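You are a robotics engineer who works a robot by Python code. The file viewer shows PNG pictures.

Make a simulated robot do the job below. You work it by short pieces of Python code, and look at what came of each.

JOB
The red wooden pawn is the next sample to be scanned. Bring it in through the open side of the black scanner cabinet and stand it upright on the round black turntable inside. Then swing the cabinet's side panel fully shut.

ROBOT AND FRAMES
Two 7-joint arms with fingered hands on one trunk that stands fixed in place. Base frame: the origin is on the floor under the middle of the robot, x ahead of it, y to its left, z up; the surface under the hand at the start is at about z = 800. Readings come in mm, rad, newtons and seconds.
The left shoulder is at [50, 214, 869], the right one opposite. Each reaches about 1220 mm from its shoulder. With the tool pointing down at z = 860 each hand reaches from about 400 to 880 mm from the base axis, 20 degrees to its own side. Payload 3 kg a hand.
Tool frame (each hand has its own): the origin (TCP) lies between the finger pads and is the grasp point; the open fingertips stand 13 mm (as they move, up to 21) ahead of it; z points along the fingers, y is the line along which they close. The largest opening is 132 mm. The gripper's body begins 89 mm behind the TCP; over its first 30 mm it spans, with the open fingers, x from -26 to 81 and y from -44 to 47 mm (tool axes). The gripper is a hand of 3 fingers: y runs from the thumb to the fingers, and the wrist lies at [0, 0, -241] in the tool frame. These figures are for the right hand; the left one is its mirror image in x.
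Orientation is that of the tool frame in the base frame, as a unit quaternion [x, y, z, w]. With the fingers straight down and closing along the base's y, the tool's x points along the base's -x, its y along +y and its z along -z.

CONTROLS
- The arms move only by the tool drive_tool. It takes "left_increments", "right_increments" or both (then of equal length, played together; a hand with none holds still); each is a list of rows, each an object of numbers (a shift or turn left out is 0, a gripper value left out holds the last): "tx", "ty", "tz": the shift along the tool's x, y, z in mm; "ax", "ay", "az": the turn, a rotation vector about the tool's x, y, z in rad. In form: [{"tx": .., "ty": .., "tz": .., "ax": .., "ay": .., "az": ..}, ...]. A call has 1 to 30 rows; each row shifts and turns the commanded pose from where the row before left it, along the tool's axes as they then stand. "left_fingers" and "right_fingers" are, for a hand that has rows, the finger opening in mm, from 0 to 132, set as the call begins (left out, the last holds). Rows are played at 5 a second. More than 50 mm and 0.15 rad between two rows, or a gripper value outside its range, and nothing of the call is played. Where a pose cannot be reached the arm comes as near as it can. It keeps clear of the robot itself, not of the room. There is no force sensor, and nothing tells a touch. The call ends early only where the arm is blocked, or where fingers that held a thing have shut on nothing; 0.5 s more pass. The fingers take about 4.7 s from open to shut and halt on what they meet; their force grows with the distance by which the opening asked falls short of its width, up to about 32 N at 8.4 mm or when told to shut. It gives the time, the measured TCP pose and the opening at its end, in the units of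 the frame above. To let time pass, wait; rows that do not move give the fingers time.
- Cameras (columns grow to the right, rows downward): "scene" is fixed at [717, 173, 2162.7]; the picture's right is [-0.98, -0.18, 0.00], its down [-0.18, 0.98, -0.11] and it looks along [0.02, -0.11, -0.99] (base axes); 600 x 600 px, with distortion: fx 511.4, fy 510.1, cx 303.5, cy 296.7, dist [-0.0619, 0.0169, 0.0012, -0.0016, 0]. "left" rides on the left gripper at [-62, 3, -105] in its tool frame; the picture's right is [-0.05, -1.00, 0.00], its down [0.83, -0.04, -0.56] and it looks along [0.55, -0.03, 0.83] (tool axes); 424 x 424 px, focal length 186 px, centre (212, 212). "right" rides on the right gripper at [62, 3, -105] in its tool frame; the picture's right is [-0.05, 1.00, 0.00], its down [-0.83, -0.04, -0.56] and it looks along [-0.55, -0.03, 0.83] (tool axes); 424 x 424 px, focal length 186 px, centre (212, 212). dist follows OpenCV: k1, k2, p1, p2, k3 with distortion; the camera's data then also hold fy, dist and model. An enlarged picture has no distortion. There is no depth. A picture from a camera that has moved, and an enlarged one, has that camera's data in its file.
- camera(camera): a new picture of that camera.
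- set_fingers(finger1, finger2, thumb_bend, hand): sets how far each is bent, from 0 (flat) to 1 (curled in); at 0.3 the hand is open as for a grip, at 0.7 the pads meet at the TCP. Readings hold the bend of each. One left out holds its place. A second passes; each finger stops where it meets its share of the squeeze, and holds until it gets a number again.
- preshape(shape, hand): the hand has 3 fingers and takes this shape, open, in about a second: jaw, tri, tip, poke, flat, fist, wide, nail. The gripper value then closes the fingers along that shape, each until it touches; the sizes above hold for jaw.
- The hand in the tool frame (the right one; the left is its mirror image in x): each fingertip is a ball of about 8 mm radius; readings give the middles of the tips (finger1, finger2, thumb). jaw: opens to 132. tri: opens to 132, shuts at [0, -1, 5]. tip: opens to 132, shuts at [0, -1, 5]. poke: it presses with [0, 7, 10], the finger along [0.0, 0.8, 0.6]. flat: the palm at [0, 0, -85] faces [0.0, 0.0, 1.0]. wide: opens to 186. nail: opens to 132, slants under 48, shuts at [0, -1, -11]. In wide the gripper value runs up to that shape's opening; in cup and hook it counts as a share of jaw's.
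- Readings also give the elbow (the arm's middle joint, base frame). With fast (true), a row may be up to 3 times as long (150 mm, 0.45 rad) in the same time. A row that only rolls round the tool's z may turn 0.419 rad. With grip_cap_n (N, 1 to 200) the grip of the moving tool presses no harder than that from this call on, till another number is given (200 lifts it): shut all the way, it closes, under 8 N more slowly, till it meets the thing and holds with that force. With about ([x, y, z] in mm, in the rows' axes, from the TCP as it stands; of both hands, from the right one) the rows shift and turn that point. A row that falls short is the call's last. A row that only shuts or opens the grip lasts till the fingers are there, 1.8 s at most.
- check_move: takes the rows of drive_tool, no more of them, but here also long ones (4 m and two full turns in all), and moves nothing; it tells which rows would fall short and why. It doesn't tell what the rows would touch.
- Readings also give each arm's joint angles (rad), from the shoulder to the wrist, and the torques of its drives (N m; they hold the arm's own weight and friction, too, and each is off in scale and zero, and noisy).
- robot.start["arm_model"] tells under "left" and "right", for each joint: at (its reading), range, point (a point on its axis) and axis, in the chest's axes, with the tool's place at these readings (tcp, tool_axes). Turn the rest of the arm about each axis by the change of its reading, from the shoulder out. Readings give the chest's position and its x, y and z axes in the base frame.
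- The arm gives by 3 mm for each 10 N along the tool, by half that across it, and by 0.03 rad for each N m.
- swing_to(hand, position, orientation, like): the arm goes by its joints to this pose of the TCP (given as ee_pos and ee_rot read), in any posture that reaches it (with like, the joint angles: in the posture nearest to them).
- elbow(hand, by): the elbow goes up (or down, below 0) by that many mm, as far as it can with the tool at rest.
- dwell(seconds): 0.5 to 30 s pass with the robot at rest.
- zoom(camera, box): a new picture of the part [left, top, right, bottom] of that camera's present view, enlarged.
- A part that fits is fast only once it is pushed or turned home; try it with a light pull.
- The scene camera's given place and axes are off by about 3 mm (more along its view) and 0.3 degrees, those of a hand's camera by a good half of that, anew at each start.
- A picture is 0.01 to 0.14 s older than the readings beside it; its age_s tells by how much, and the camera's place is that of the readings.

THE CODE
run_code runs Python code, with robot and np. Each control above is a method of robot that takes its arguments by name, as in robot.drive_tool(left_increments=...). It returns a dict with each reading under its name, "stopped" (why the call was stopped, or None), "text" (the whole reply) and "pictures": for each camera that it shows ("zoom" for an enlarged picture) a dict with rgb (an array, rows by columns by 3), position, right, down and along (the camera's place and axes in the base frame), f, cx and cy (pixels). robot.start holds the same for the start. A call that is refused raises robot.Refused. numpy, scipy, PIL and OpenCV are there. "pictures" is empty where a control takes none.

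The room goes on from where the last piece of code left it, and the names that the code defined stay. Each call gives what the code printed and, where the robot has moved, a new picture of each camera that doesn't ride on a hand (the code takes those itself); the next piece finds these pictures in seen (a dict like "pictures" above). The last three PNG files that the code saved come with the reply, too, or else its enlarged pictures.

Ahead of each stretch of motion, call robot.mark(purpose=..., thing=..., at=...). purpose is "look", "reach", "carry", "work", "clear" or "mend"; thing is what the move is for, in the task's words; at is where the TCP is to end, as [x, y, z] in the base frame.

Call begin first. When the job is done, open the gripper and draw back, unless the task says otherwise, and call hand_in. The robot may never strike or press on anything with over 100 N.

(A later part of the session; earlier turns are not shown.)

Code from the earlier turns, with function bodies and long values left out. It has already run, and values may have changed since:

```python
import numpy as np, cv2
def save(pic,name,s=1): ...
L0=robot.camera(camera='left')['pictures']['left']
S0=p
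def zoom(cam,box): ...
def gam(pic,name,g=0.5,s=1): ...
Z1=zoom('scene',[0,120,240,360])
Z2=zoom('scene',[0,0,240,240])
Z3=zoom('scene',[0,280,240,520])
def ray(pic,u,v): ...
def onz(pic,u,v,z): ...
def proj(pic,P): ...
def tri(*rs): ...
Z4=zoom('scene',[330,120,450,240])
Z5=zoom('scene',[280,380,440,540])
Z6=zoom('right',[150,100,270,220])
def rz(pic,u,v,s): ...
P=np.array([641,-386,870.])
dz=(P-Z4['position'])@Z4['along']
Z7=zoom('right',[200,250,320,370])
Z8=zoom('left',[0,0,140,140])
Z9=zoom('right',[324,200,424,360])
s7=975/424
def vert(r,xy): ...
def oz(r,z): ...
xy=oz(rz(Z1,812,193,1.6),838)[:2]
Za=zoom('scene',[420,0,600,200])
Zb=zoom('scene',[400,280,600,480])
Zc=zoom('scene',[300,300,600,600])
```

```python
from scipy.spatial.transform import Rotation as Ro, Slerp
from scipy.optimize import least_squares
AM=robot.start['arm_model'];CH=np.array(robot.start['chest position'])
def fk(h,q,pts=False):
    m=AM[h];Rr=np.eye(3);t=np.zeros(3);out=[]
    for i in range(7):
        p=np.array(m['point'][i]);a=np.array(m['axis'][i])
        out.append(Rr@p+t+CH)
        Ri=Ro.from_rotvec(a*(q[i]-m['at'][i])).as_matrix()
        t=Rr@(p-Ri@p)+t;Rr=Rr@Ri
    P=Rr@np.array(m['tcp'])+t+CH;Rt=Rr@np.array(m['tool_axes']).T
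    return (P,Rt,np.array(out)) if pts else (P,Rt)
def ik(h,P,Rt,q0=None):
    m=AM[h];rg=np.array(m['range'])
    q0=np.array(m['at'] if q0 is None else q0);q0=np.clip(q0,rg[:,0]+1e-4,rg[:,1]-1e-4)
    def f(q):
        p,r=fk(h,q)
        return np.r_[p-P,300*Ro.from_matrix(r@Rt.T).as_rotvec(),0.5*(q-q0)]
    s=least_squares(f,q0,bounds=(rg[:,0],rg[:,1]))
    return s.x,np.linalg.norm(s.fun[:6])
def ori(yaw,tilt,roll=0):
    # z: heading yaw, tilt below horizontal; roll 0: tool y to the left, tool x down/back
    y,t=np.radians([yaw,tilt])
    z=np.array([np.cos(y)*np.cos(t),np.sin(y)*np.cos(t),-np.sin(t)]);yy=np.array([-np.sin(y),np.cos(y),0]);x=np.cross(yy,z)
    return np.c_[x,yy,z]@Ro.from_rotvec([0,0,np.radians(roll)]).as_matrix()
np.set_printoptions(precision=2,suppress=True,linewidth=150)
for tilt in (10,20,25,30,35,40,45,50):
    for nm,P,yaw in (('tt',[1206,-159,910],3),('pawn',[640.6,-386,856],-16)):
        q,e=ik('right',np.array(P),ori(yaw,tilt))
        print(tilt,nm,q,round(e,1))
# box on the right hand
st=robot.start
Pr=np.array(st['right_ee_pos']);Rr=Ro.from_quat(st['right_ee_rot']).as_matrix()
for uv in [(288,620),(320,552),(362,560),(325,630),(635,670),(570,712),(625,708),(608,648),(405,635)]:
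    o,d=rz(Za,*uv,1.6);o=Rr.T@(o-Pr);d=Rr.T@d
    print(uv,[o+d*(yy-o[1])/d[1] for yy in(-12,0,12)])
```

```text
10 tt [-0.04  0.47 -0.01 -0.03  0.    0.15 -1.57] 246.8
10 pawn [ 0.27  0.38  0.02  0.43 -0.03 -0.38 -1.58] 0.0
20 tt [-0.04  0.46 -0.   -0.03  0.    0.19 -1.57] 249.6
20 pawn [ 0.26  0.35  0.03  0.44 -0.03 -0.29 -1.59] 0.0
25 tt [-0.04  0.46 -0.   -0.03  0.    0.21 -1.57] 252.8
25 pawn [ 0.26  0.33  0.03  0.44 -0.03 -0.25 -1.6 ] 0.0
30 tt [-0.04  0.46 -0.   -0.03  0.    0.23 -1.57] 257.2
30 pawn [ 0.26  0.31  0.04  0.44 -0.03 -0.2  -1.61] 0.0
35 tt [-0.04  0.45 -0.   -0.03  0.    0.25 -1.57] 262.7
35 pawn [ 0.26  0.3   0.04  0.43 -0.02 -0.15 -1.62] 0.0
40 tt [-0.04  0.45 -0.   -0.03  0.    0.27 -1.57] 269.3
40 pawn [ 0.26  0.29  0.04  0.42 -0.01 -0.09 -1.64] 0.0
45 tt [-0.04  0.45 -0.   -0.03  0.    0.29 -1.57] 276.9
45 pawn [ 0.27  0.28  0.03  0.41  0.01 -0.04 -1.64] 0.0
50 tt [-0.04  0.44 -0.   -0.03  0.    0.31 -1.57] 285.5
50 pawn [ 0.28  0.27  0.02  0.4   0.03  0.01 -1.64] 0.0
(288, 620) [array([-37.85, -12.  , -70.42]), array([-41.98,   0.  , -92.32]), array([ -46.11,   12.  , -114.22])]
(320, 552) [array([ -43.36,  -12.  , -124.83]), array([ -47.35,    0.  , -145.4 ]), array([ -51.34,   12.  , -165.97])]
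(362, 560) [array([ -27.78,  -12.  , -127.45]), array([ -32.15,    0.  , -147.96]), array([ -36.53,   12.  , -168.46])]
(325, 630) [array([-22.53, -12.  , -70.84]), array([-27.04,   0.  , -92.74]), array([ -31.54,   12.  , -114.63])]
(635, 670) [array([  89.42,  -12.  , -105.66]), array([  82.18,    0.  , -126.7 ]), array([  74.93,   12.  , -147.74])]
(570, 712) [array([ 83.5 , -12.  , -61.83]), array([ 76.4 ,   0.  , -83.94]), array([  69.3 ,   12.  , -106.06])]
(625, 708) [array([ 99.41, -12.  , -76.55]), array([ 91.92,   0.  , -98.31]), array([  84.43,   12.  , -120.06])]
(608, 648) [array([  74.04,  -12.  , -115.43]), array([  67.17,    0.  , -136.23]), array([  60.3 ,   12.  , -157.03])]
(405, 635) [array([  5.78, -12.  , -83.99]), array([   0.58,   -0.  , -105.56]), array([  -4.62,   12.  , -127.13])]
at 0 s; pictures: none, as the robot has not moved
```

```python
def pose(st,h): return np.array(st[h+'_ee_pos'],float),Ro.from_quat(st[h+'_ee_rot']).as_matrix()
def row(P0,R0_,P1,R1):
    t=R0_.T@(np.array(P1)-P0);a=Ro.from_matrix(R0_.T@R1).as_rotvec()
    return dict(tx=float(t[0]),ty=float(t[1]),tz=float(t[2]),ax=float(a[0]),ay=float(a[1]),az=float(a[2]))
def rows(start,ps):
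    out=[];P,Rm=start
    for P1,R1 in ps:
        out.append(row(P,Rm,P1,R1));P,Rm=np.array(P1,float),R1
    return out
for tilt in (0,15,30,45):
    r=robot.check_move(right_increments=rows(pose(st,'right'),[([640,-386,900],ori(-16,tilt)),([900,-200,930],ori(0,tilt)),([1206,-159,915],ori(3,tilt))]))
    print(tilt,r['text'])
```

```text
0 right hand would fall short: row 1, 2, 3 (row 1: joint 4 at its end (1 is at the shoulder); short by 170.0 mm and 0.733 rad; no clear posture reaches the last pose from here)
right fingertips at the last pose, as now bent (base frame): [[1207.0, -84.0, 904.0], [1207.0, -84.0, 928.0], [1214.0, -233.0, 916.0]]
15 right hand would fall short: row 1, 2, 3 (row 1: joint 4 at its end (1 is at the shoulder); short by 130.0 mm and 0.471 rad; no clear posture reaches the last pose from here)
right fingertips at the last pose, as now bent (base frame): [[1203.0, -84.0, 903.0], [1210.0, -84.0, 926.0], [1214.0, -233.0, 915.0]]
30 right hand would fall short: row 1, 3 (row 1: joint 4 at its end (1 is at the shoulder); short by 57.0 mm and 0.175 rad; no clear posture reaches the last pose from here)
right fingertips at the last pose, as now bent (base frame): [[1200.0, -84.0, 903.0], [1212.0, -84.0, 924.0], [1213.0, -233.0, 914.0]]
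45 right hand would fall short: row 3 (row 3: the arm can't take that pose from this posture; short by 151.0 mm and 0.017 rad; no clear posture reaches the last pose from here)
right fingertips at the last pose, as now bent (base frame): [[1197.0, -85.0, 904.0], [1214.0, -84.0, 921.0], [1213.0, -233.0, 913.0]]
at 0 s; pictures: scene
```

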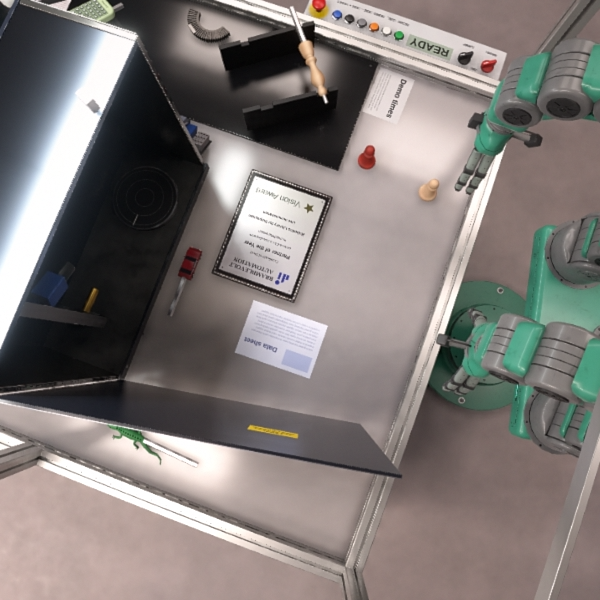

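```python
for tilt in (-10,0,10,15,20,25,30):
  for z in (880,930):
    r=robot.check_move(right_increments=rows(pose(st,'right'),[([640,-386,900],ori(-16,60)),([950,-200,950],ori(0,30)),([1000,-180,z],ori(3,tilt)),([1206,-159,z],ori(3,tilt))]))
    print(tilt,z,r['text'].split('\n')[0])
print(r.keys())
```

```text
-10 880 right hand would fall short: row 4 (row 4: joint 2 at its end (1 is at the shoulder); short by 86.0 mm and 0.0 rad; no clear posture reaches the last pose from here)
-10 930 right hand would fall short: row 4 (row 4: the arm can't take that pose from this posture; short by 76.0 mm and 0.0 rad; no clear posture reaches the last pose from here)
0 880 right hand would fall short: row 4 (row 4: the arm can't take that pose from this posture; short by 71.0 mm and 0.0 rad; no clear posture reaches the last pose from here)
0 930 right hand would fall short: row 4 (row 4: the arm can't take that pose from this posture; short by 65.0 mm and 0.0 rad; no clear posture reaches the last pose from here)
10 880 right hand would fall short: row 4 (row 4: the arm can't take that pose from this posture; short by 71.0 mm and 0.0 rad; no clear posture reaches the last pose from here)
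10 930 right hand would fall short: row 4 (row 4: the arm can't take that pose from this posture; short by 67.0 mm and 0.0 rad; no clear posture reaches the last pose from here)
15 880 right hand would fall short: row 4 (row 4: the arm can't take that pose from this posture; short by 72.0 mm and 0.0 rad; no clear posture reaches the last pose from here)
15 930 right hand would fall short: row 4 (row 4: the arm can't take that pose from this posture; short by 70.0 mm and 0.0 rad; no clear posture reaches the last pose from here)
20 880 right hand would fall short: row 4 (row 4: the arm can't take that pose from this posture; short by 78.0 mm and 0.0 rad; no clear posture reaches the last pose from here)
20 930 right hand would fall short: row 4 (row 4: the arm can't take that pose from this posture; short by 78.0 mm and 0.0 rad; no clear posture reaches the last pose from here)
25 880 right hand would fall short: row 4 (row 4: the arm can't take that pose from this posture; short by 87.0 mm and 0.0 rad; no clear posture reaches the last pose from here)
25 930 right hand would fall short: row 4 (row 4: the arm can't take that pose from this posture; short by 88.0 mm and 0.0 rad; no clear posture reaches the last pose from here)
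30 880 right hand would fall short: row 4 (row 4: the arm can't take that pose from this posture; short by 98.0 mm and 0.0 rad; no clear posture reaches the last pose from here)
30 930 right hand would fall short: row 4 (row 4: the arm can't take that pose from this posture; short by 100.0 mm and 0.0 rad; no clear posture reaches the last pose from here)
dict_keys(['stopped', 'text', 'right hand would fall short', 'right fingertips at the last pose, as now bent (base frame)', 'pictures'])
at 0 s; pictures: scene
```

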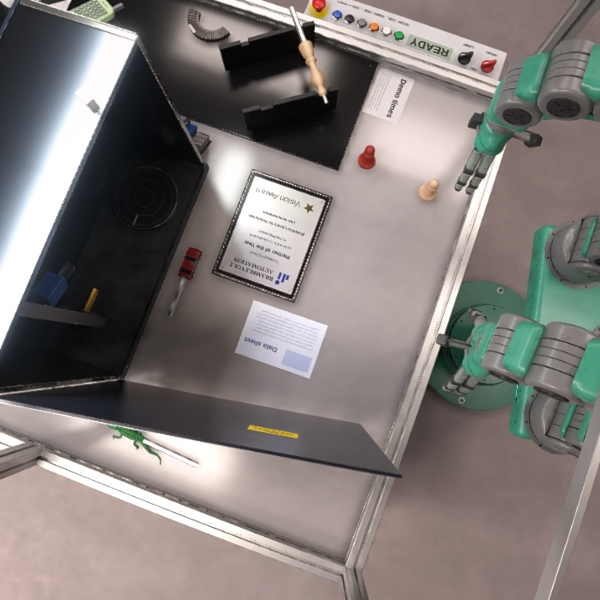

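```python
SEG=75.75
def fk2(h,q,pts=False):
    s=1 if h=='left' else -1
    P=CH+np.array([50,213.75*s,-85.]);Rm=np.eye(3);out=[P.copy()];Rs=[Rm]
    def rot(ax,a): return Ro.from_rotvec(np.array(ax,float)*a).as_matrix()
    Rm=rot([0,0,s],q[0]);P=P+Rm[:,2]*85
    seq=[([0,1,0],q[1],SEG)]*3+[([-s,0,0],q[2],SEG)]*2+[([0,1,0],q[3],SEG)]*4+[([0,0,-s],q[4],66.0)]+[([0,1,0],q[5],SEG)]*2+[([0,1,0],q[5],60),([0,0,-s],q[6],181.3)]
    for ax,a,l in seq:
        out.append(P.copy());Rm=Rm@rot(ax,a);Rs.append(Rm);P=P+Rm[:,2]*l
    Rt=Rm@OFF[h]
    out.append(P.copy())
    return (P,Rt,np.array(out),Rs) if pts else (P,Rt)
OFF={'left':np.eye(3),'right':np.eye(3)}
for h in OFF:
    P,Rm=fk2(h,AM[h]['at']);O=Rm.T@np.array(AM[h]['tool_axes']).T
    print(h,P-CH,AM[h]['tcp'],Ro.from_matrix(O).as_rotvec())
    OFF[h]=Ro.from_matrix(O).as_matrix()
def ik2(h,P,Rt,q0=None,w=2.,w3=0):
    m=AM[h];rg=np.array(m['range'])
    q0=np.array(m['at'] if q0 is None else q0,float);q0=np.clip(q0,rg[:,0]+1e-4,rg[:,1]-1e-4)
    def f(q):
        p,r=fk2(h,q)
        return np.r_[p-P,300*Ro.from_matrix(r@Rt.T).as_rotvec(),w*(q-q0),w3*q[2]]
    s=least_squares(f,q0,bounds=(rg[:,0],rg[:,1]),max_nfev=60)
    return s.x,np.linalg.norm(s.fun[:6])
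PW=np.array([640.5,-386,862.])
for yaw in (-45,-60,-70,-80,-90,-100):
  for q0 in ([0,.3,0,.4,2,.5,-1],[0,.3,0,.4,-2,.5,1],[0,.3,0,.4,1,-.5,1],[0,.3,0,.4,-1,-.5,1]):
    q,e=ik2('right',PW,ori(yaw,12,180),q0,w3=10)
    if e<5: print(yaw,q,round(e,1))
Zd=zoom('left',[374,60,424,110]);gam(Zd,'zd.png',1,2)
Ze=zoom('right',[166,178,206,218]);gam(Ze,'ze.png',0.8,2)
Zf=zoom('scene',[100,150,196,246]);gam(Zf,'zf.png',0.45,1.6)
```

```text
left [421.94 112.96 243.67] [421.4, 113.1, 243.5] [-0.    0.    1.57]
right [ 455.15 -278.67  243.77] [454.7, -278.6, 243.6] [0.   0.   1.57]
-45 [-0.17  0.25  0.14  0.63  0.78 -0.54  1.53] 0.1
-45 [-0.18  0.25  0.02  0.63  0.92 -0.49  1.66] 0.0
-45 [-0.17  0.25  0.11  0.63  0.82 -0.52  1.56] 0.0
-60 [-0.27  0.28  0.02  0.55  1.31 -0.45  1.48] 0.0
-60 [-0.3   0.27  0.1   0.56  1.2  -0.49  1.44] 0.0
-70 [-0.29  0.3   0.02  0.5   1.53 -0.46  1.32] 0.0
-70 [-0.34  0.3   0.11  0.5   1.42 -0.49  1.31] 0.0
-80 [-0.3   0.32  0.03  0.44  1.72 -0.48  1.17] 0.0
-80 [-0.37  0.32  0.11  0.44  1.61 -0.5   1.17] 0.0
-90 [-0.3   0.35  0.03  0.38  1.88 -0.52  1.04] 0.0
-90 [-0.38  0.35  0.11  0.38  1.78 -0.53  1.04] 0.0
-100 [-0.28  0.39  0.03  0.31  2.   -0.56  0.92] 0.0
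-100 [-0.37  0.39  0.1   0.31  1.92 -0.57  0.91] 0.0
at 0 s; pictures: zd.png, ze.png, zf.png
```

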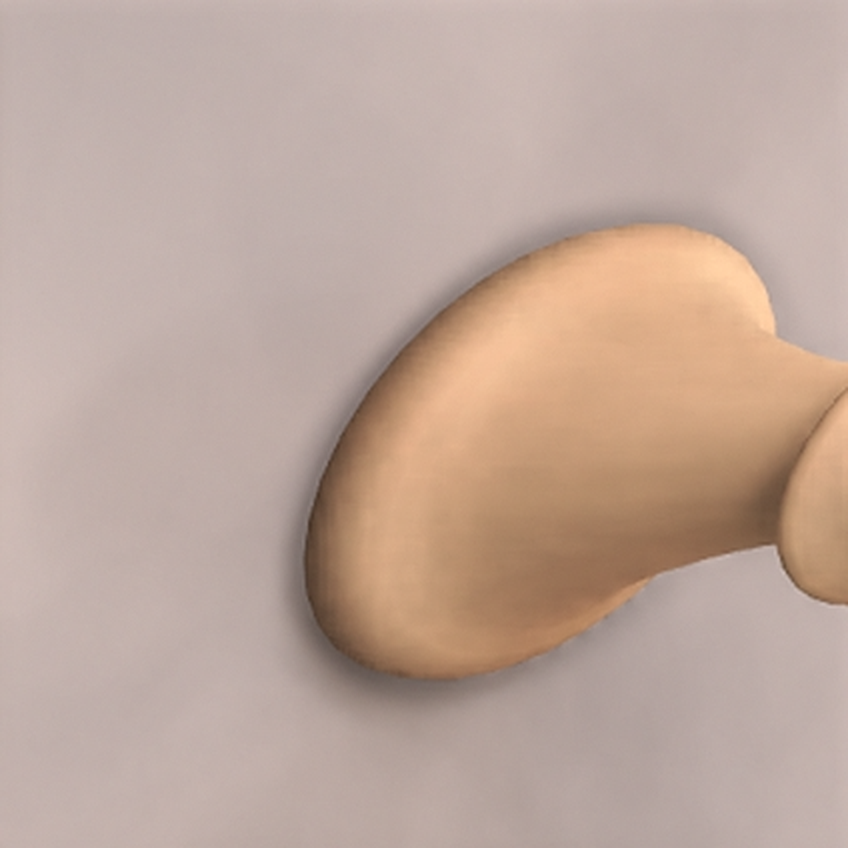

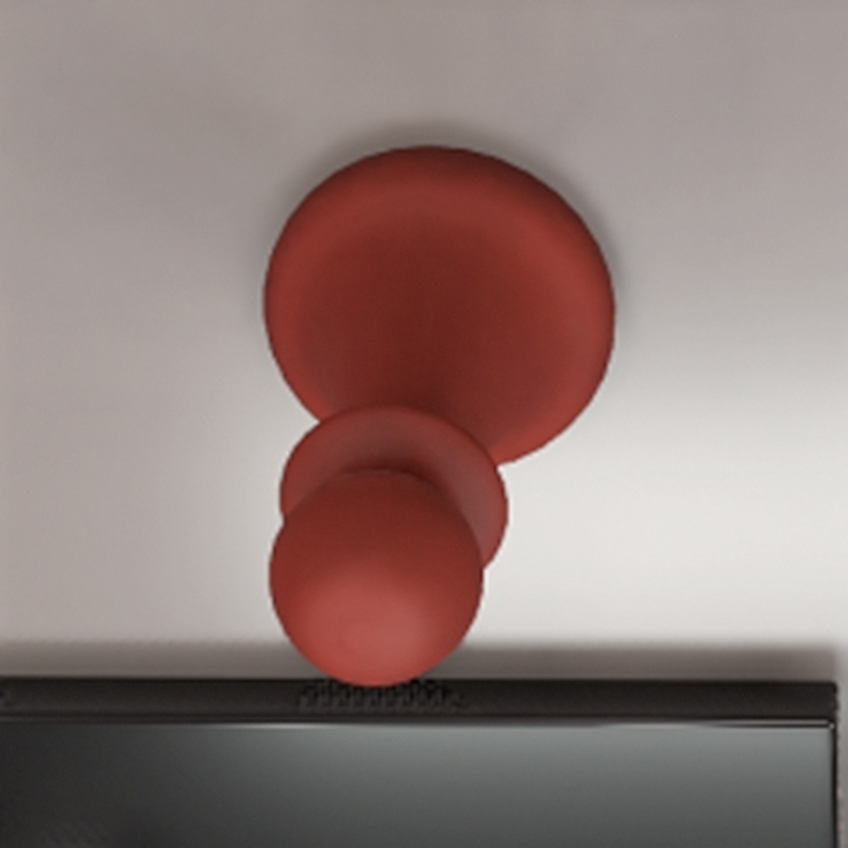

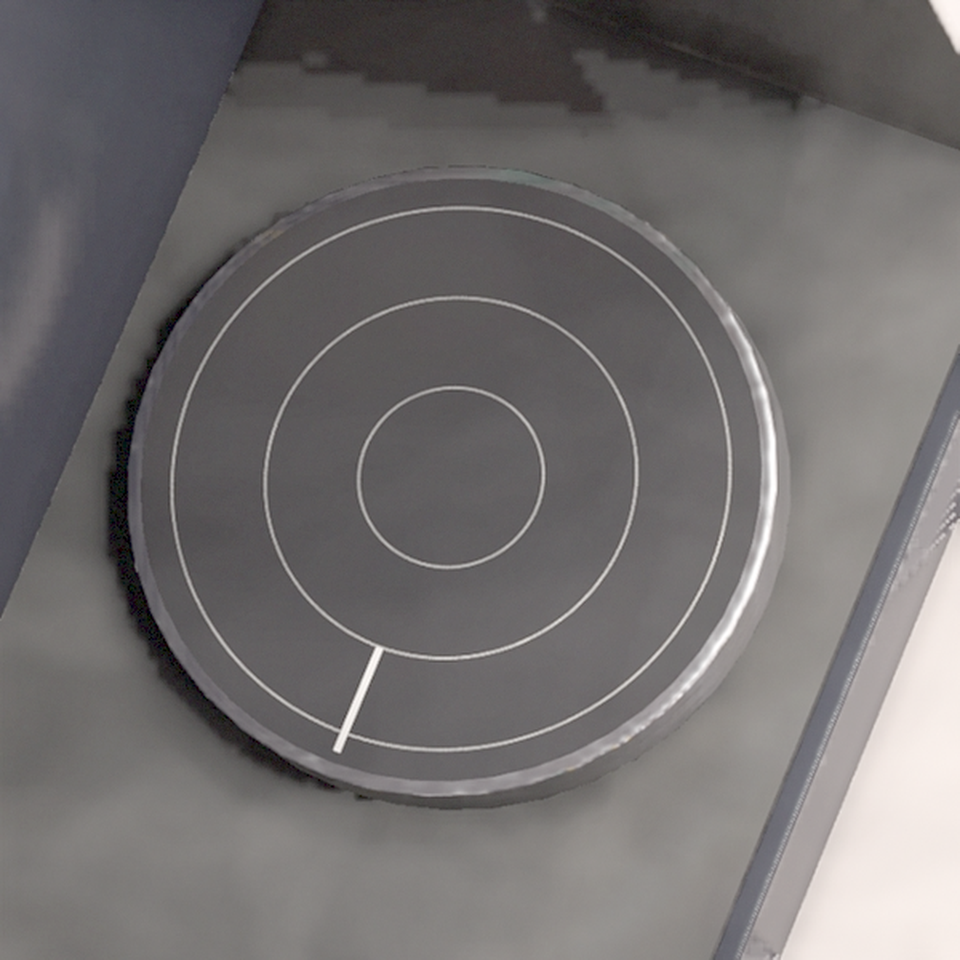

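```python
TT=oz(rz(Zf,451,477,1.6),853);print(TT)
for uv in [(544,477),(637,477),(730,477),(762,477),(777,477),(140,477),(451,180),(451,781)]:
    print(uv,np.linalg.norm(oz(rz(Zf,*uv,1.6),853)-TT).round(1))
SHR=CH+np.array([50,-213.75,-85]);dv=(TT-SHR)[:2];DT=np.linalg.norm(dv);UT=np.r_[dv/DT,0];YT=np.degrees(np.arctan2(dv[1],dv[0]));print(DT,YT)
def rad(r,z): return np.r_[(SHR+UT*r)[:2],z]
for z in (875,917,930):
  for tilt in (6,8,10,12):
    q,e=ik2('right',rad(1100,z),ori(YT,tilt,180),[0,.55,0,.03,-2.6,.05,-2.1],w=.1,w3=10);print(z,tilt,q,1100-e)
G=ori(-60,10,180);PG=np.array([640.5,-386,864.5])-6*G[:,2]
for rr in (1080,1085,1088,1090,1092,1095):
    ps=[(PG-110*G[:,2]+[0,0,60],ori(-60,20,180)),(PG,G),(PG+[30,20,70],G),([880,-280,970],ori(-30,15,180)),(rad(1000,950),ori(-6,12,180)),(rad(rr,930),ori(YT,10,180)),(rad(rr,917),ori(YT,10,180))]
    r=robot.check_move(right_increments=rows(pose(st,'right'),ps));print(rr,r['text'].split('\n')[0])
```

```text
[1206.1  -159.02  853.  ]
(544, 477) 25.1
(637, 477) 50.2
(730, 477) 75.3
(762, 477) 84.0
(777, 477) 88.0
(140, 477) 84.0
(451, 180) 83.2
(451, 781) 83.9
1157.3585042318748 2.7798829332582042
875 6 [-0.05  0.62  0.   -0.05 -2.67 -0.   -2.05] 1087.9678237195296
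875 8 [-0.07  0.61  0.02 -0.04 -2.86 -0.01 -1.84] 1087.8927521877465
875 10 [-0.09  0.61  0.03 -0.04 -2.86 -0.03 -1.84] 1087.212858577092
875 12 [-0.1   0.6   0.04 -0.04 -2.86 -0.04 -1.83] 1085.9706437275536
917 6 [-0.08  0.59  0.02 -0.04 -2.71 -0.01 -2.  ] 1091.976606025854
917 8 [-0.09  0.59  0.03 -0.04 -2.86 -0.03 -1.84] 1091.3229071586907
917 10 [-0.11  0.59  0.05 -0.04 -2.86 -0.05 -1.84] 1089.948631013397
917 12 [-0.13  0.58  0.06 -0.04 -2.86 -0.06 -1.83] 1088.0435992546268
930 6 [-0.09  0.59  0.03 -0.04 -2.77 -0.02 -1.94] 1092.751332495878
930 8 [-0.1   0.58  0.04 -0.04 -2.86 -0.04 -1.84] 1091.8861562048535
930 10 [-0.12  0.58  0.05 -0.04 -2.86 -0.05 -1.84] 1090.301528621804
930 12 [-0.14  0.57  0.07 -0.03 -2.86 -0.07 -1.83] 1088.199976968186
1080 every row is in reach
1085 every row is in reach
1088 every row is in reach
1090 every row is in reach
1092 every row is in reach
1095 right hand would fall short: row 6, 7 (row 6: the arm can't take that pose from this posture; short by 9.0 mm and 0.017 rad; no clear posture reaches the last pose from here)
at 0 s; pictures: scene
```

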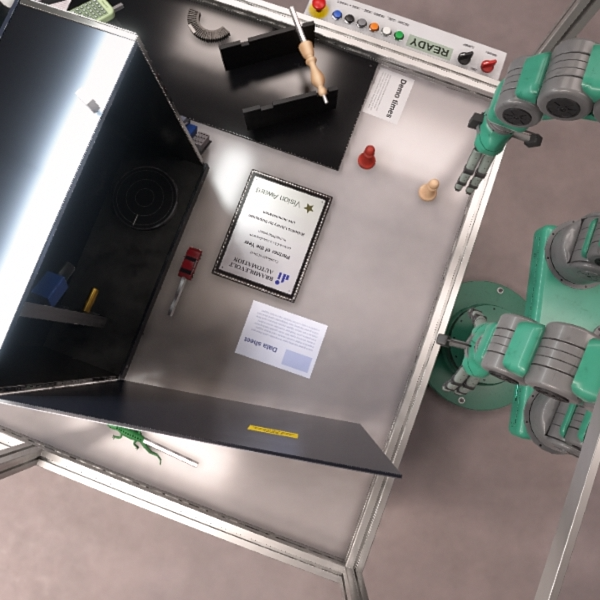

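```python
TILT=8
G=ori(-58,TILT,180);PG=np.array([640.5,-386,864.5])-6*G[:,2]
PRE=PG-85*G[:,2]+[0,0,15]
qg,e=ik2('right',PG,G,[-0.27,0.28,0.02,0.55,-1.83,0.45,-1.66],w3=10);print(qg,e);print(fk2('right',qg,True)[2])
qp,e=ik2('right',PRE,G,qg,w3=10);print(qp,e);print(fk2('right',qp,True)[2][8:])
def ease(n,a=0.25):
    t=(np.arange(n)+.5)/n;v=np.minimum(1,np.minimum(t,1-t)/a);v=np.maximum(v,.15);return np.cumsum(v)/v.sum()
q0=np.array(st['right_joint angles'])
ps=[]
for s in ease(24,.2):
    P,Rm,pts,_=fk2('right',q0+(qp-q0)*s,True);ps.append((P,Rm));print(P,Rm[:,2],pts[:,2].max().round())
rw=rows(pose(st,'right'),ps)
def stepmax(rw): return max(np.linalg.norm([r['tx'],r['ty'],r['tz']]) for r in rw),max(np.linalg.norm([r['ax'],r['ay'],r['az']]) for r in rw)
print(stepmax(rw));print(robot.check_move(right_increments=rw+rows(ps[-1],[(PG,G)]))['text'])
```

```text
[-0.28  0.29  0.    0.56 -1.85  0.48 -1.59] 0.002049609583741373
[[  50.1  -215.15  868.3 ]
 [  50.1  -215.15  953.3 ]
 [  70.9  -209.12 1025.89]
 [ 110.76 -197.57 1089.26]
 [ 166.35 -181.46 1138.12]
 [ 221.96 -165.39 1186.99]
 [ 277.58 -149.37 1235.85]
 [ 349.67 -128.56 1246.22]
 [ 415.93 -109.4  1214.89]
 [ 455.84  -97.82 1151.56]
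 [ 457.05  -97.4  1075.82]
 [ 458.11  -97.04 1009.83]
 [ 477.5  -126.14  942.63]
 [ 510.76 -178.3   898.91]
 [ 542.24 -228.69  890.56]
 [ 637.35 -380.96  865.34]]
[-0.48  0.26  0.01  0.58 -1.65  0.48 -1.6 ] 0.005107805089336173
[[ 372.02  -49.76 1240.92]
 [ 410.35  -29.52 1178.8 ]
 [ 411.77  -28.02 1103.08]
 [ 413.01  -26.72 1037.1 ]
 [ 432.68  -55.08  969.68]
 [ 466.15 -106.92  925.74]
 [ 497.63 -157.31  917.39]
 [ 592.75 -309.58  892.16]]
[ 455.32 -282.94 1191.12] [-0.01 -0.01 -1.  ] 1525.0
[ 453.91 -288.04 1181.36] [-0.04 -0.03 -1.  ] 1517.0
[ 451.29 -296.49 1165.79] [-0.08 -0.07 -0.99] 1505.0
[ 447.26 -308.21 1145.51] [-0.14 -0.12 -0.98] 1487.0
[ 441.9  -323.1  1122.14] [-0.21 -0.2  -0.96] 1468.0
[ 436.62 -338.71 1100.61] [-0.28 -0.28 -0.92] 1454.0
[ 432.51 -353.85 1082.48] [-0.33 -0.37 -0.87] 1440.0
[ 430.24 -368.27 1067.52] [-0.37 -0.46 -0.81] 1426.0
[ 430.34 -381.62 1055.33] [-0.39 -0.55 -0.74] 1410.0
[ 433.22 -393.47 1045.42] [-0.39 -0.63 -0.67] 1398.0
[ 439.09 -403.38 1037.21] [-0.38 -0.71 -0.59] 1387.0
[ 448.02 -410.89 1030.03] [-0.35 -0.79 -0.51] 1376.0
[ 459.84 -415.54 1023.19] [-0.3  -0.85 -0.43] 1363.0
[ 474.24 -416.95 1015.99] [-0.23 -0.9  -0.36] 1351.0
[ 490.69 -414.81 1007.76] [-0.15 -0.94 -0.29] 1338.0
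[ 508.52 -408.92  997.88] [-0.06 -0.97 -0.23] 1325.0
[ 526.92 -399.19  985.82] [ 0.04 -0.98 -0.18] 1316.0
[ 544.99 -385.69  971.15] [ 0.15 -0.98 -0.15] 1307.0
[ 561.77 -368.65  953.56] [ 0.26 -0.96 -0.13] 1297.0
[ 575.46 -349.78  934.28] [ 0.36 -0.93 -0.12] 1287.0
[ 584.22 -333.44  917.41] [ 0.43 -0.89 -0.12] 1280.0
[ 589.25 -321.03  904.39] [ 0.48 -0.87 -0.13] 1274.0
[ 591.72 -313.33  896.19] [ 0.51 -0.85 -0.14] 1271.0
[ 592.75 -309.58  892.16] [ 0.52 -0.84 -0.14] 1269.0
(np.float64(30.247757750958563), np.float64(0.1492697957366551))
every row is in reach
right fingertips at the last pose, as now bent (base frame): [[578.0, -426.0, 876.0], [577.0, -423.0, 852.0], [703.0, -344.0, 864.0]]
at 0 s; pictures: scene
```

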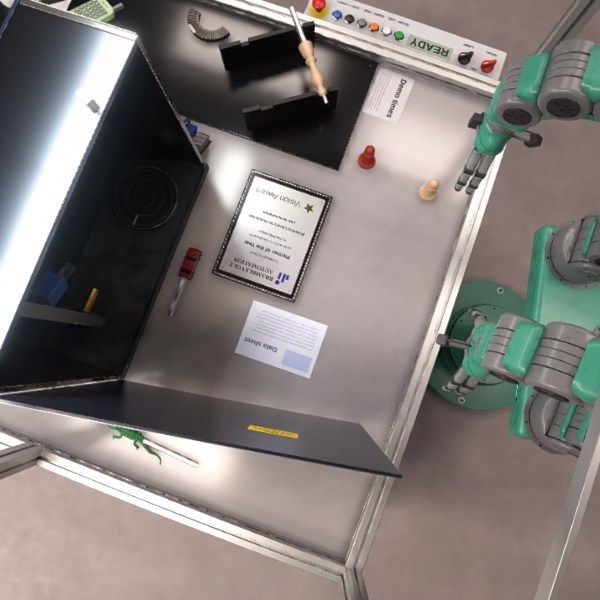

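```python
from scipy.interpolate import PchipInterpolator, CubicSpline
from scipy.spatial.transform import RotationSpline
def path(start,wps,v=35,w=0.13,a=0.2,n=None):
    Ps=np.array([start[0]]+[np.array(p,float) for p,_ in wps]);Rs=Ro.from_matrix([start[1]]+[r for _,r in wps])
    d=[max(np.linalg.norm(Ps[i+1]-Ps[i])/v,(Rs[i].inv()*Rs[i+1]).magnitude()/w,1e-3) for i in range(len(wps))]
    T=np.r_[0,np.cumsum(d)]
    if n is None: n=max(2,int(np.ceil(T[-1]/(1-a))))
    s=np.minimum(ease(n,a)*T[-1],T[-1])
    fp=PchipInterpolator(T,Ps);fr=Slerp(T,Rs)
    return [(fp(t),fr(t).as_matrix()) for t in s]
def sim(h,q,ps,every=1):
    for i,(P,Rm) in enumerate(ps):
        q,e=ik2(h,P,Rm,q,w3=3)
        pts=fk2(h,q,True)[2]
        if i%every==0 or i==len(ps)-1: print(i,P.round(),q,round(e,1),'elb',pts[9].round(),'wr',pts[13].round(),pts[:,2].max().round())
    return q
PRE=PG-30*G[:,2]+[0,0,55]
ps=path(pose(st,'right'),[(PRE,G)])
sim('right',q0,ps,2)
rw=rows(pose(st,'right'),ps);print(len(rw),stepmax(rw));print(robot.check_move(right_increments=rw+rows(ps[-1],[(PG,G)]))['text'])
```

```text
0 [ 457. -279. 1196.] [ 0.18  0.02 -0.02  0.32  0.03  0.6  -1.64] 0.0 elb [ 212. -232. 1498.] wr [ 459. -276. 1438.] 1529.0
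2 [ 464. -282. 1185.] [ 0.14  0.03 -0.03  0.32 -0.02  0.6  -1.69] 0.0 elb [ 229. -224. 1492.] wr [ 475. -264. 1425.] 1519.0
4 [ 478. -289. 1161.] [ 0.07  0.05 -0.05  0.32 -0.13  0.59 -1.78] 0.0 elb [ 260. -202. 1478.] wr [ 503. -238. 1395.] 1494.0
6 [ 496. -297. 1132.] [-0.02  0.08 -0.06  0.34 -0.26  0.57 -1.87] 0.0 elb [ 291. -176. 1458.] wr [ 529. -206. 1354.] 1458.0
8 [ 513. -305. 1104.] [-0.1   0.1  -0.07  0.36 -0.41  0.55 -1.94] 0.0 elb [ 317. -149. 1434.] wr [ 546. -176. 1306.] 1434.0
10 [ 530. -313. 1076.] [-0.18  0.12 -0.07  0.39 -0.56  0.51 -1.98] 0.0 elb [ 337. -124. 1406.] wr [ 554. -150. 1252.] 1406.0
12 [ 547. -321. 1047.] [-0.25  0.14 -0.07  0.42 -0.72  0.48 -1.99] 0.0 elb [ 354. -101. 1375.] wr [ 554. -131. 1196.] 1383.0
14 [ 564. -329. 1019.] [-0.3   0.16 -0.07  0.46 -0.9   0.45 -1.96] 0.0 elb [ 368.  -81. 1341.] wr [ 547. -120. 1138.] 1361.0
16 [ 582. -337.  991.] [-0.33  0.18 -0.08  0.5  -1.1   0.42 -1.89] 0.0 elb [ 381.  -65. 1303.] wr [ 534. -118. 1080.] 1336.0
18 [ 599. -345.  962.] [-0.34  0.2  -0.08  0.53 -1.34  0.41 -1.8 ] 0.0 elb [ 394.  -56. 1262.] wr [ 518. -127. 1025.] 1314.0
20 [ 613. -352.  938.] [-0.34  0.22 -0.06  0.56 -1.57  0.43 -1.71] 0.0 elb [ 407.  -60. 1226.] wr [ 504. -141.  982.] 1297.0
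22 [ 620. -355.  927.] [-0.34  0.23 -0.04  0.58 -1.71  0.45 -1.68] 0.0 elb [ 416.  -71. 1210.] wr [ 496. -151.  962.] 1289.0
23 [ 622. -356.  925.] [-0.34  0.24 -0.02  0.58 -1.74  0.46 -1.67] 0.0 elb [ 418.  -75. 1207.] wr [ 495. -153.  958.] 1288.0
24 (np.float64(17.078488512144915), np.float64(0.12814899846891079))
every row is in reach
right fingertips at the last pose, as now bent (base frame): [[578.0, -426.0, 876.0], [577.0, -423.0, 852.0], [703.0, -345.0, 864.0]]
at 0 s; pictures: scene
```

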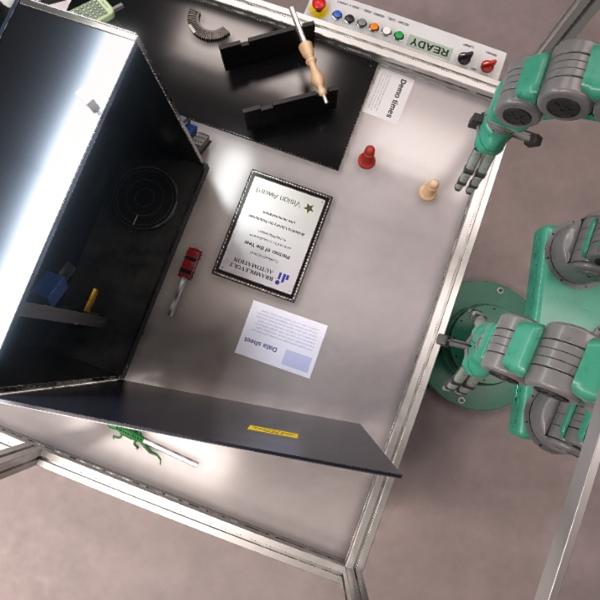

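```python
CMD={h:pose(st,h) for h in ('left','right')}
LAST=st
def show(r,h):
    P,Rm=pose(r,h)
    print('t',r['time'],'stopped',r['stopped'],'pos',P,'err',P-CMD[h][0],'rot err deg',np.degrees(Ro.from_matrix(Rm@CMD[h][1].T).as_rotvec()),'open',r[h+'_opening'])
    print(' q',r[h+'_joint angles'],'tau',r[h+'_joint torques'],'elbow',r[h+'_elbow'],'tips',r[h+'_fingertips'])
def go(h,ps,fingers=None,**kw):
    global LAST
    rw=rows(CMD[h],ps);a={h+'_increments':rw}
    if fingers is not None:a[h+'_fingers']=fingers
    r=robot.drive_tool(**a,**kw);CMD[h]=(np.array(ps[-1][0],float),ps[-1][1]);LAST=r;show(r,h);return r
Rm=Slerp([0,1],Ro.from_matrix([CMD['right'][1],G]))(0.68).as_matrix()
ps=path(CMD['right'],[([565,-356,1012],Rm),(PRE,G)])
sim('right',q0,ps,4)
c=robot.check_move(right_increments=rows(CMD['right'],ps))['text'];print(c)
if c.startswith('every'):
    robot.mark(purpose='reach',thing='red wooden pawn',at=[float(x) for x in PG])
    r=go('right',ps,70)
    print(r['text'])
    R1=robot.camera(camera='right')['pictures']['right'];save(R1,'r.png',2)
    print(proj(R1,[640.5,-386,875])*2,proj(R1,[640.5,-386,800])*2)
```

```text
0 [ 457. -280. 1196.] [ 0.18  0.02 -0.02  0.32  0.03  0.6  -1.64] 0.0 elb [ 212. -233. 1498.] wr [ 459. -277. 1438.] 1529.0
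4 [ 477. -303. 1161.] [ 0.09  0.05 -0.04  0.33 -0.14  0.59 -1.81] 0.0 elb [ 259. -210. 1479.] wr [ 501. -252. 1395.] 1494.0
8 [ 509. -334. 1104.] [-0.05  0.09 -0.06  0.37 -0.42  0.53 -1.98] 0.0 elb [ 314. -166. 1435.] wr [ 542. -205. 1305.] 1435.0
12 [ 543. -353. 1047.] [-0.19  0.13 -0.07  0.43 -0.74  0.46 -2.  ] 0.0 elb [ 352. -120. 1378.] wr [ 550. -163. 1196.] 1386.0
16 [ 579. -356.  990.] [-0.29  0.17 -0.08  0.51 -1.13  0.41 -1.88] 0.0 elb [ 381.  -77. 1304.] wr [ 531. -137. 1080.] 1338.0
20 [ 612. -356.  938.] [-0.34  0.22 -0.06  0.57 -1.58  0.43 -1.7 ] 0.0 elb [ 408.  -64. 1227.] wr [ 503. -145.  982.] 1298.0
23 [ 622. -356.  925.] [-0.34  0.24 -0.02  0.58 -1.74  0.46 -1.67] 0.0 elb [ 418.  -75. 1207.] wr [ 495. -153.  958.] 1288.0
every row is in reach
right fingertips at the last pose, as now bent (base frame): [[562.0, -401.0, 935.0], [561.0, -398.0, 911.0], [687.0, -320.0, 923.0]]
t 7.3 stopped None pos [ 621.2 -356.6  923.6] err [-0.41 -0.83 -0.91] rot err deg [-0.11 -0.05 -0.11] open 69.0
 q [-0.298, 0.244, -0.162, 0.578, -1.58, 0.396, -1.639] tau [0.51, -11.8, -0.54, 0.03, -0.06, 1.32, 0.02] elbow [405.0, -38.0, 1190.2] tips [[11.1, 43.1, 4.9], [-13.1, 42.5, 4.3], [0.4, -44.2, 4.0]]
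time: 7.3
left_ee_pos: [421.3, 112.9, 1197.7]
left_ee_rot: [0.056, 0.998, 0.0, 0.0]
left_opening: 131.9
left_shape: jaw
left_bend: [0.3, 0.3, 0.3]
left_fingertips: [[-12.0, 73.8, 5.5], [11.9, 73.6, 5.0], [-0.5, -74.9, 4.0]]
left_joint angles: [-0.257, -0.003, -0.005, 0.346, 0.01, 0.59, 1.717]
left_joint torques: [0.53, -9.08, -1.03, -5.03, 0.05, 0.01, -0.06]
left_elbow: [179.8, 179.9, 1503.6]
right_ee_pos: [621.2, -356.6, 923.6]
right_ee_rot: [0.659, -0.366, 0.574, 0.319]
right_opening: 69.0
right_shape: jaw
right_bend: [0.49, 0.49, 0.48]
right_fingertips: [[11.1, 43.1, 4.9], [-13.1, 42.5, 4.3], [0.4, -44.2, 4.0]]
right_joint angles: [-0.298, 0.244, -0.162, 0.578, -1.58, 0.396, -1.639]
right_joint torques: [0.51, -11.8, -0.54, 0.03, -0.06, 1.32, 0.02]
right_elbow: [405.0, -38.0, 1190.2]
right joints allow a turn about the tool's z of: [5.061, -0.698]
chest position: [0.1, -1.4, 953.3]
chest axes: [[1.0, 0.0, 0.0], [0.0, 1.0, 0.0], [0.0, 0.0, 1.0]]
[429.61 432.18] [434.57 520.48]
at 7 s; pictures: scene, r.png
```

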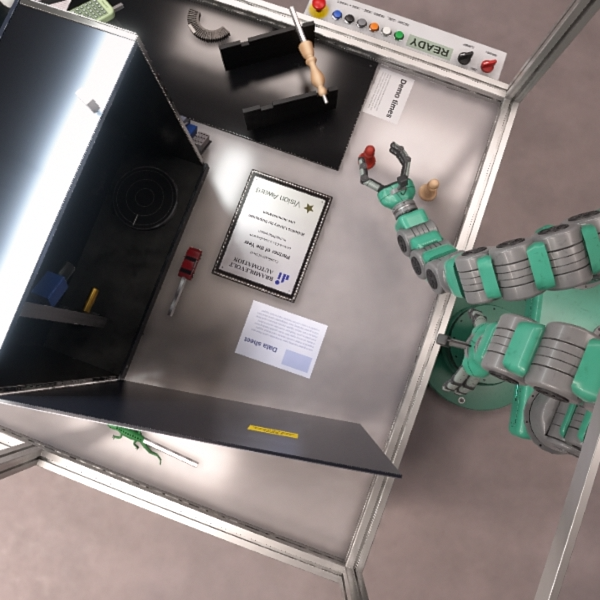

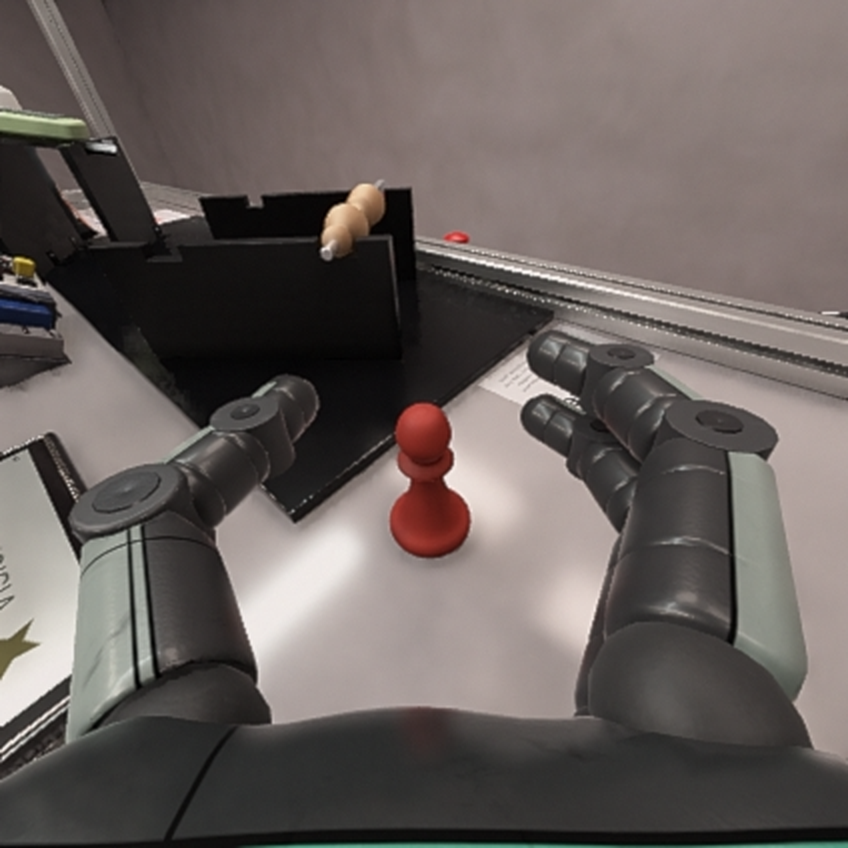

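```python
Zg=zoom('right',[168,195,258,285]);gam(Zg,'zg.png',0.8,2)
print(fk2('right',LAST['right_joint angles'])[0])
```

```text
[ 620.34 -358.32  921.59]
at 7 s; pictures: zg.png
```

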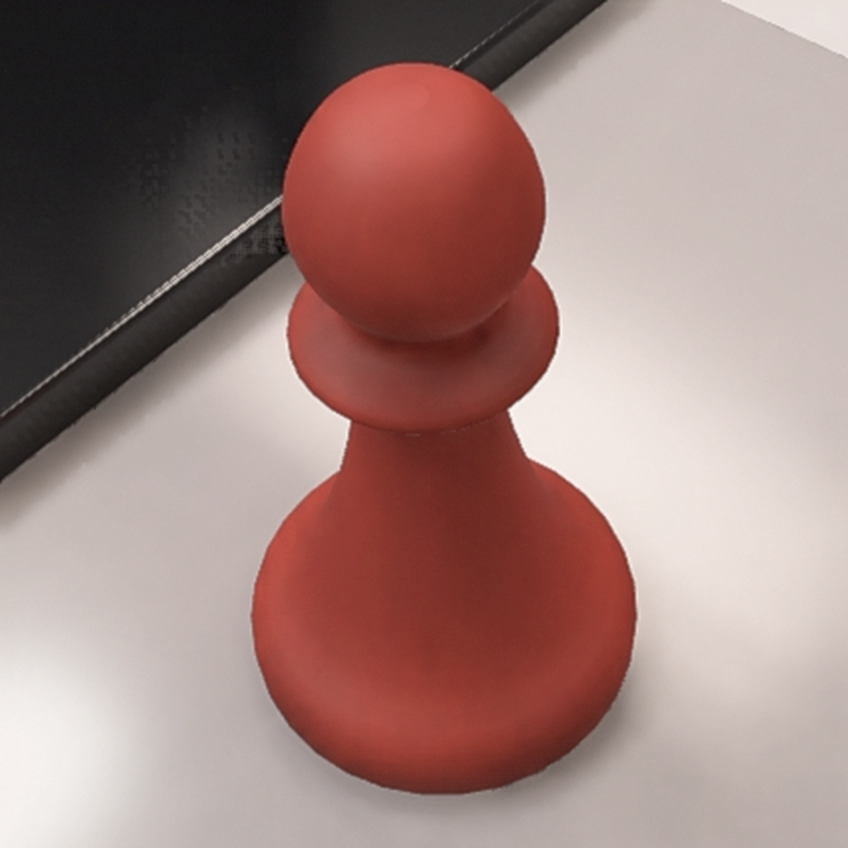

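```python
print('head',tri(rz(Z4,319,249,1.6),rz(Z6,238.5,743,2),rz(Zg,414,202,2)),tri(rz(Z6,238.5,743,2),rz(Zg,414,202,2)))
print('collar',tri(rz(Z4,312,271,1.6),rz(Z6,244,718,2),rz(Zg,423.5,329,2)),tri(rz(Z6,244,718,2),rz(Zg,423.5,329,2)))
print('base',tri(rz(Z4,293,333,1.6),rz(Z6,259.5,654,2),rz(Zg,444,607,2)),tri(rz(Z6,259.5,654,2),rz(Zg,444,607,2)))
for z in (873,875,877):print(oz(rz(Zg,414,202,2),z))
for z in (802,804,806):print(oz(rz(Zg,444,607,2),z))
Pm,Rm=pose(LAST,'right')
for t in LAST['right_fingertips']: print(proj(R1,Pm+Rm@np.array(t))*2+.5)
```

```text
head (array([ 641.45, -385.49,  874.84]), [np.float64(0.9247275081266996), np.float64(1.1350114589407767), np.float64(1.7849493210283613)]) (array([ 644.32, -387.71,  870.71]), [np.float64(0.9004143582406897), np.float64(0.9004143582408941)])
collar (array([ 641.46, -385.67,  855.65]), [np.float64(1.0120473402147154), np.float64(1.1754631538105778), np.float64(1.8384340888169797)]) (array([ 644.96, -388.4 ,  850.03]), [np.float64(0.6799051819188076), np.float64(0.679905181918826)])
base (array([ 641.13, -385.24,  802.47]), [np.float64(1.0411218435815224), np.float64(1.3995864854323268), np.float64(1.7333670711150493)]) (array([ 645.32, -388.75,  794.05]), [np.float64(0.46309795396351455), np.float64(0.4630979539633733)])
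[ 643.99 -386.04  873.  ]
[ 642.79 -384.27  875.  ]
[ 641.58 -382.5   877.  ]
[ 642.78 -384.58  802.  ]
[ 642.02 -383.46  804.  ]
[ 641.26 -382.35  806.  ]
[561.84 353.45]
[550.11 418.18]
[298.52 396.47]
at 7 s; pictures: none, as the robot has not moved
```

```python
PG=np.array([641,-385.5,864.8])-3.5*G[:,2]
robot.mark(purpose='reach',thing='red wooden pawn',at=[float(x) for x in PG])
r=go('right',path(CMD['right'],[(PG,G)],v=16,a=.3),50)
R2=robot.camera(camera='right')['pictures']['right'];save(R2,'r.png',2)
Zh=zoom('scene',[330,120,430,220]);gam(Zh,'zh.png',0.8,1.5)
```

```text
t 9.0 stopped None pos [ 637.9 -383.8  864.3] err [-1.26 -1.24 -0.99] rot err deg [-0.04 -0.09 -0.04] open 49.9
 q [-0.208, 0.298, -0.183, 0.557, -1.639, 0.403, -1.536] tau [0.33, -13.03, -0.58, -0.26, -0.04, 1.5, 0.08] elbow [445.7, -56.1, 1134.4] tips [[11.2, 33.1, 5.4], [-11.6, 32.1, 5.4], [0.6, -34.3, 4.1]]
at 9 s; pictures: scene, r.png, zh.png
```

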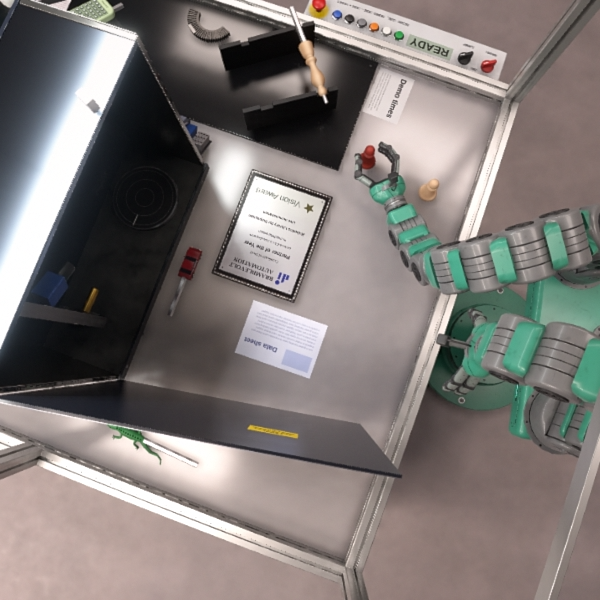

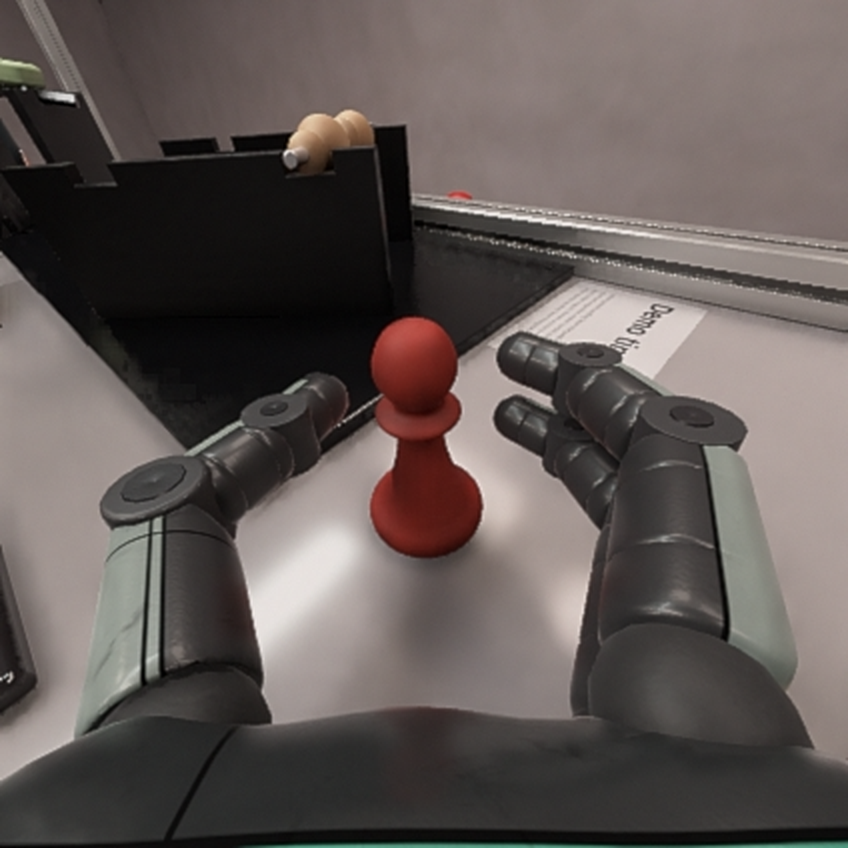

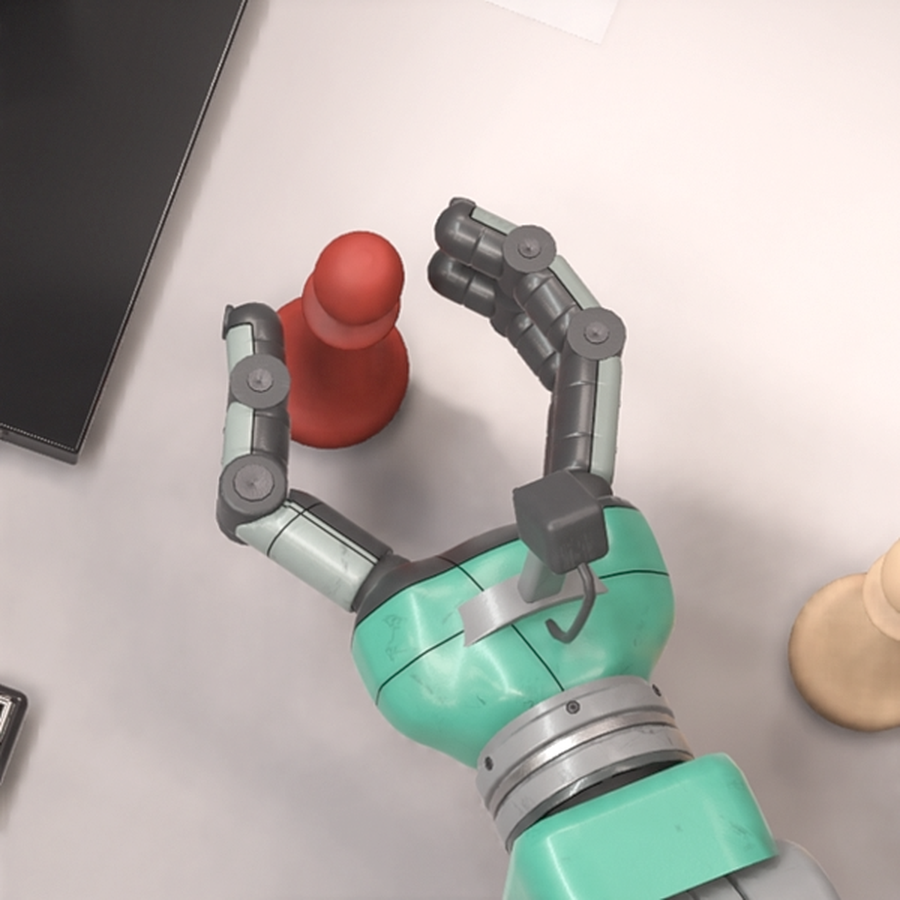

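```python
r=go('right',[CMD['right']],0,grip_cap_n=12)
R3=robot.camera(camera='right')['pictures']['right'];save(R3,'r.png',2)
Zi=zoom('scene',[330,120,430,220]);gam(Zi,'zh.png',0.8,1.5)
Zj=zoom('right',[140,145,280,285]);gam(Zj,'zj.png',0.8,2)
```

```text
t 10.9 stopped None pos [ 638.4 -382.6  865. ] err [-0.76 -0.04 -0.29] rot err deg [-0.01 -0.2  -0.08] open 21.2
 q [-0.208, 0.298, -0.183, 0.559, -1.639, 0.403, -1.534] tau [-0.13, -9.24, 0.95, 0.8, 0.01, -2.29, 0.01] elbow [443.7, -56.3, 1135.9] tips [[11.3, 18.2, 5.4], [-12.5, 17.2, 4.6], [-0.3, -17.1, 2.5]]
at 11 s; pictures: scene, r.png, zh.png, zj.png
```

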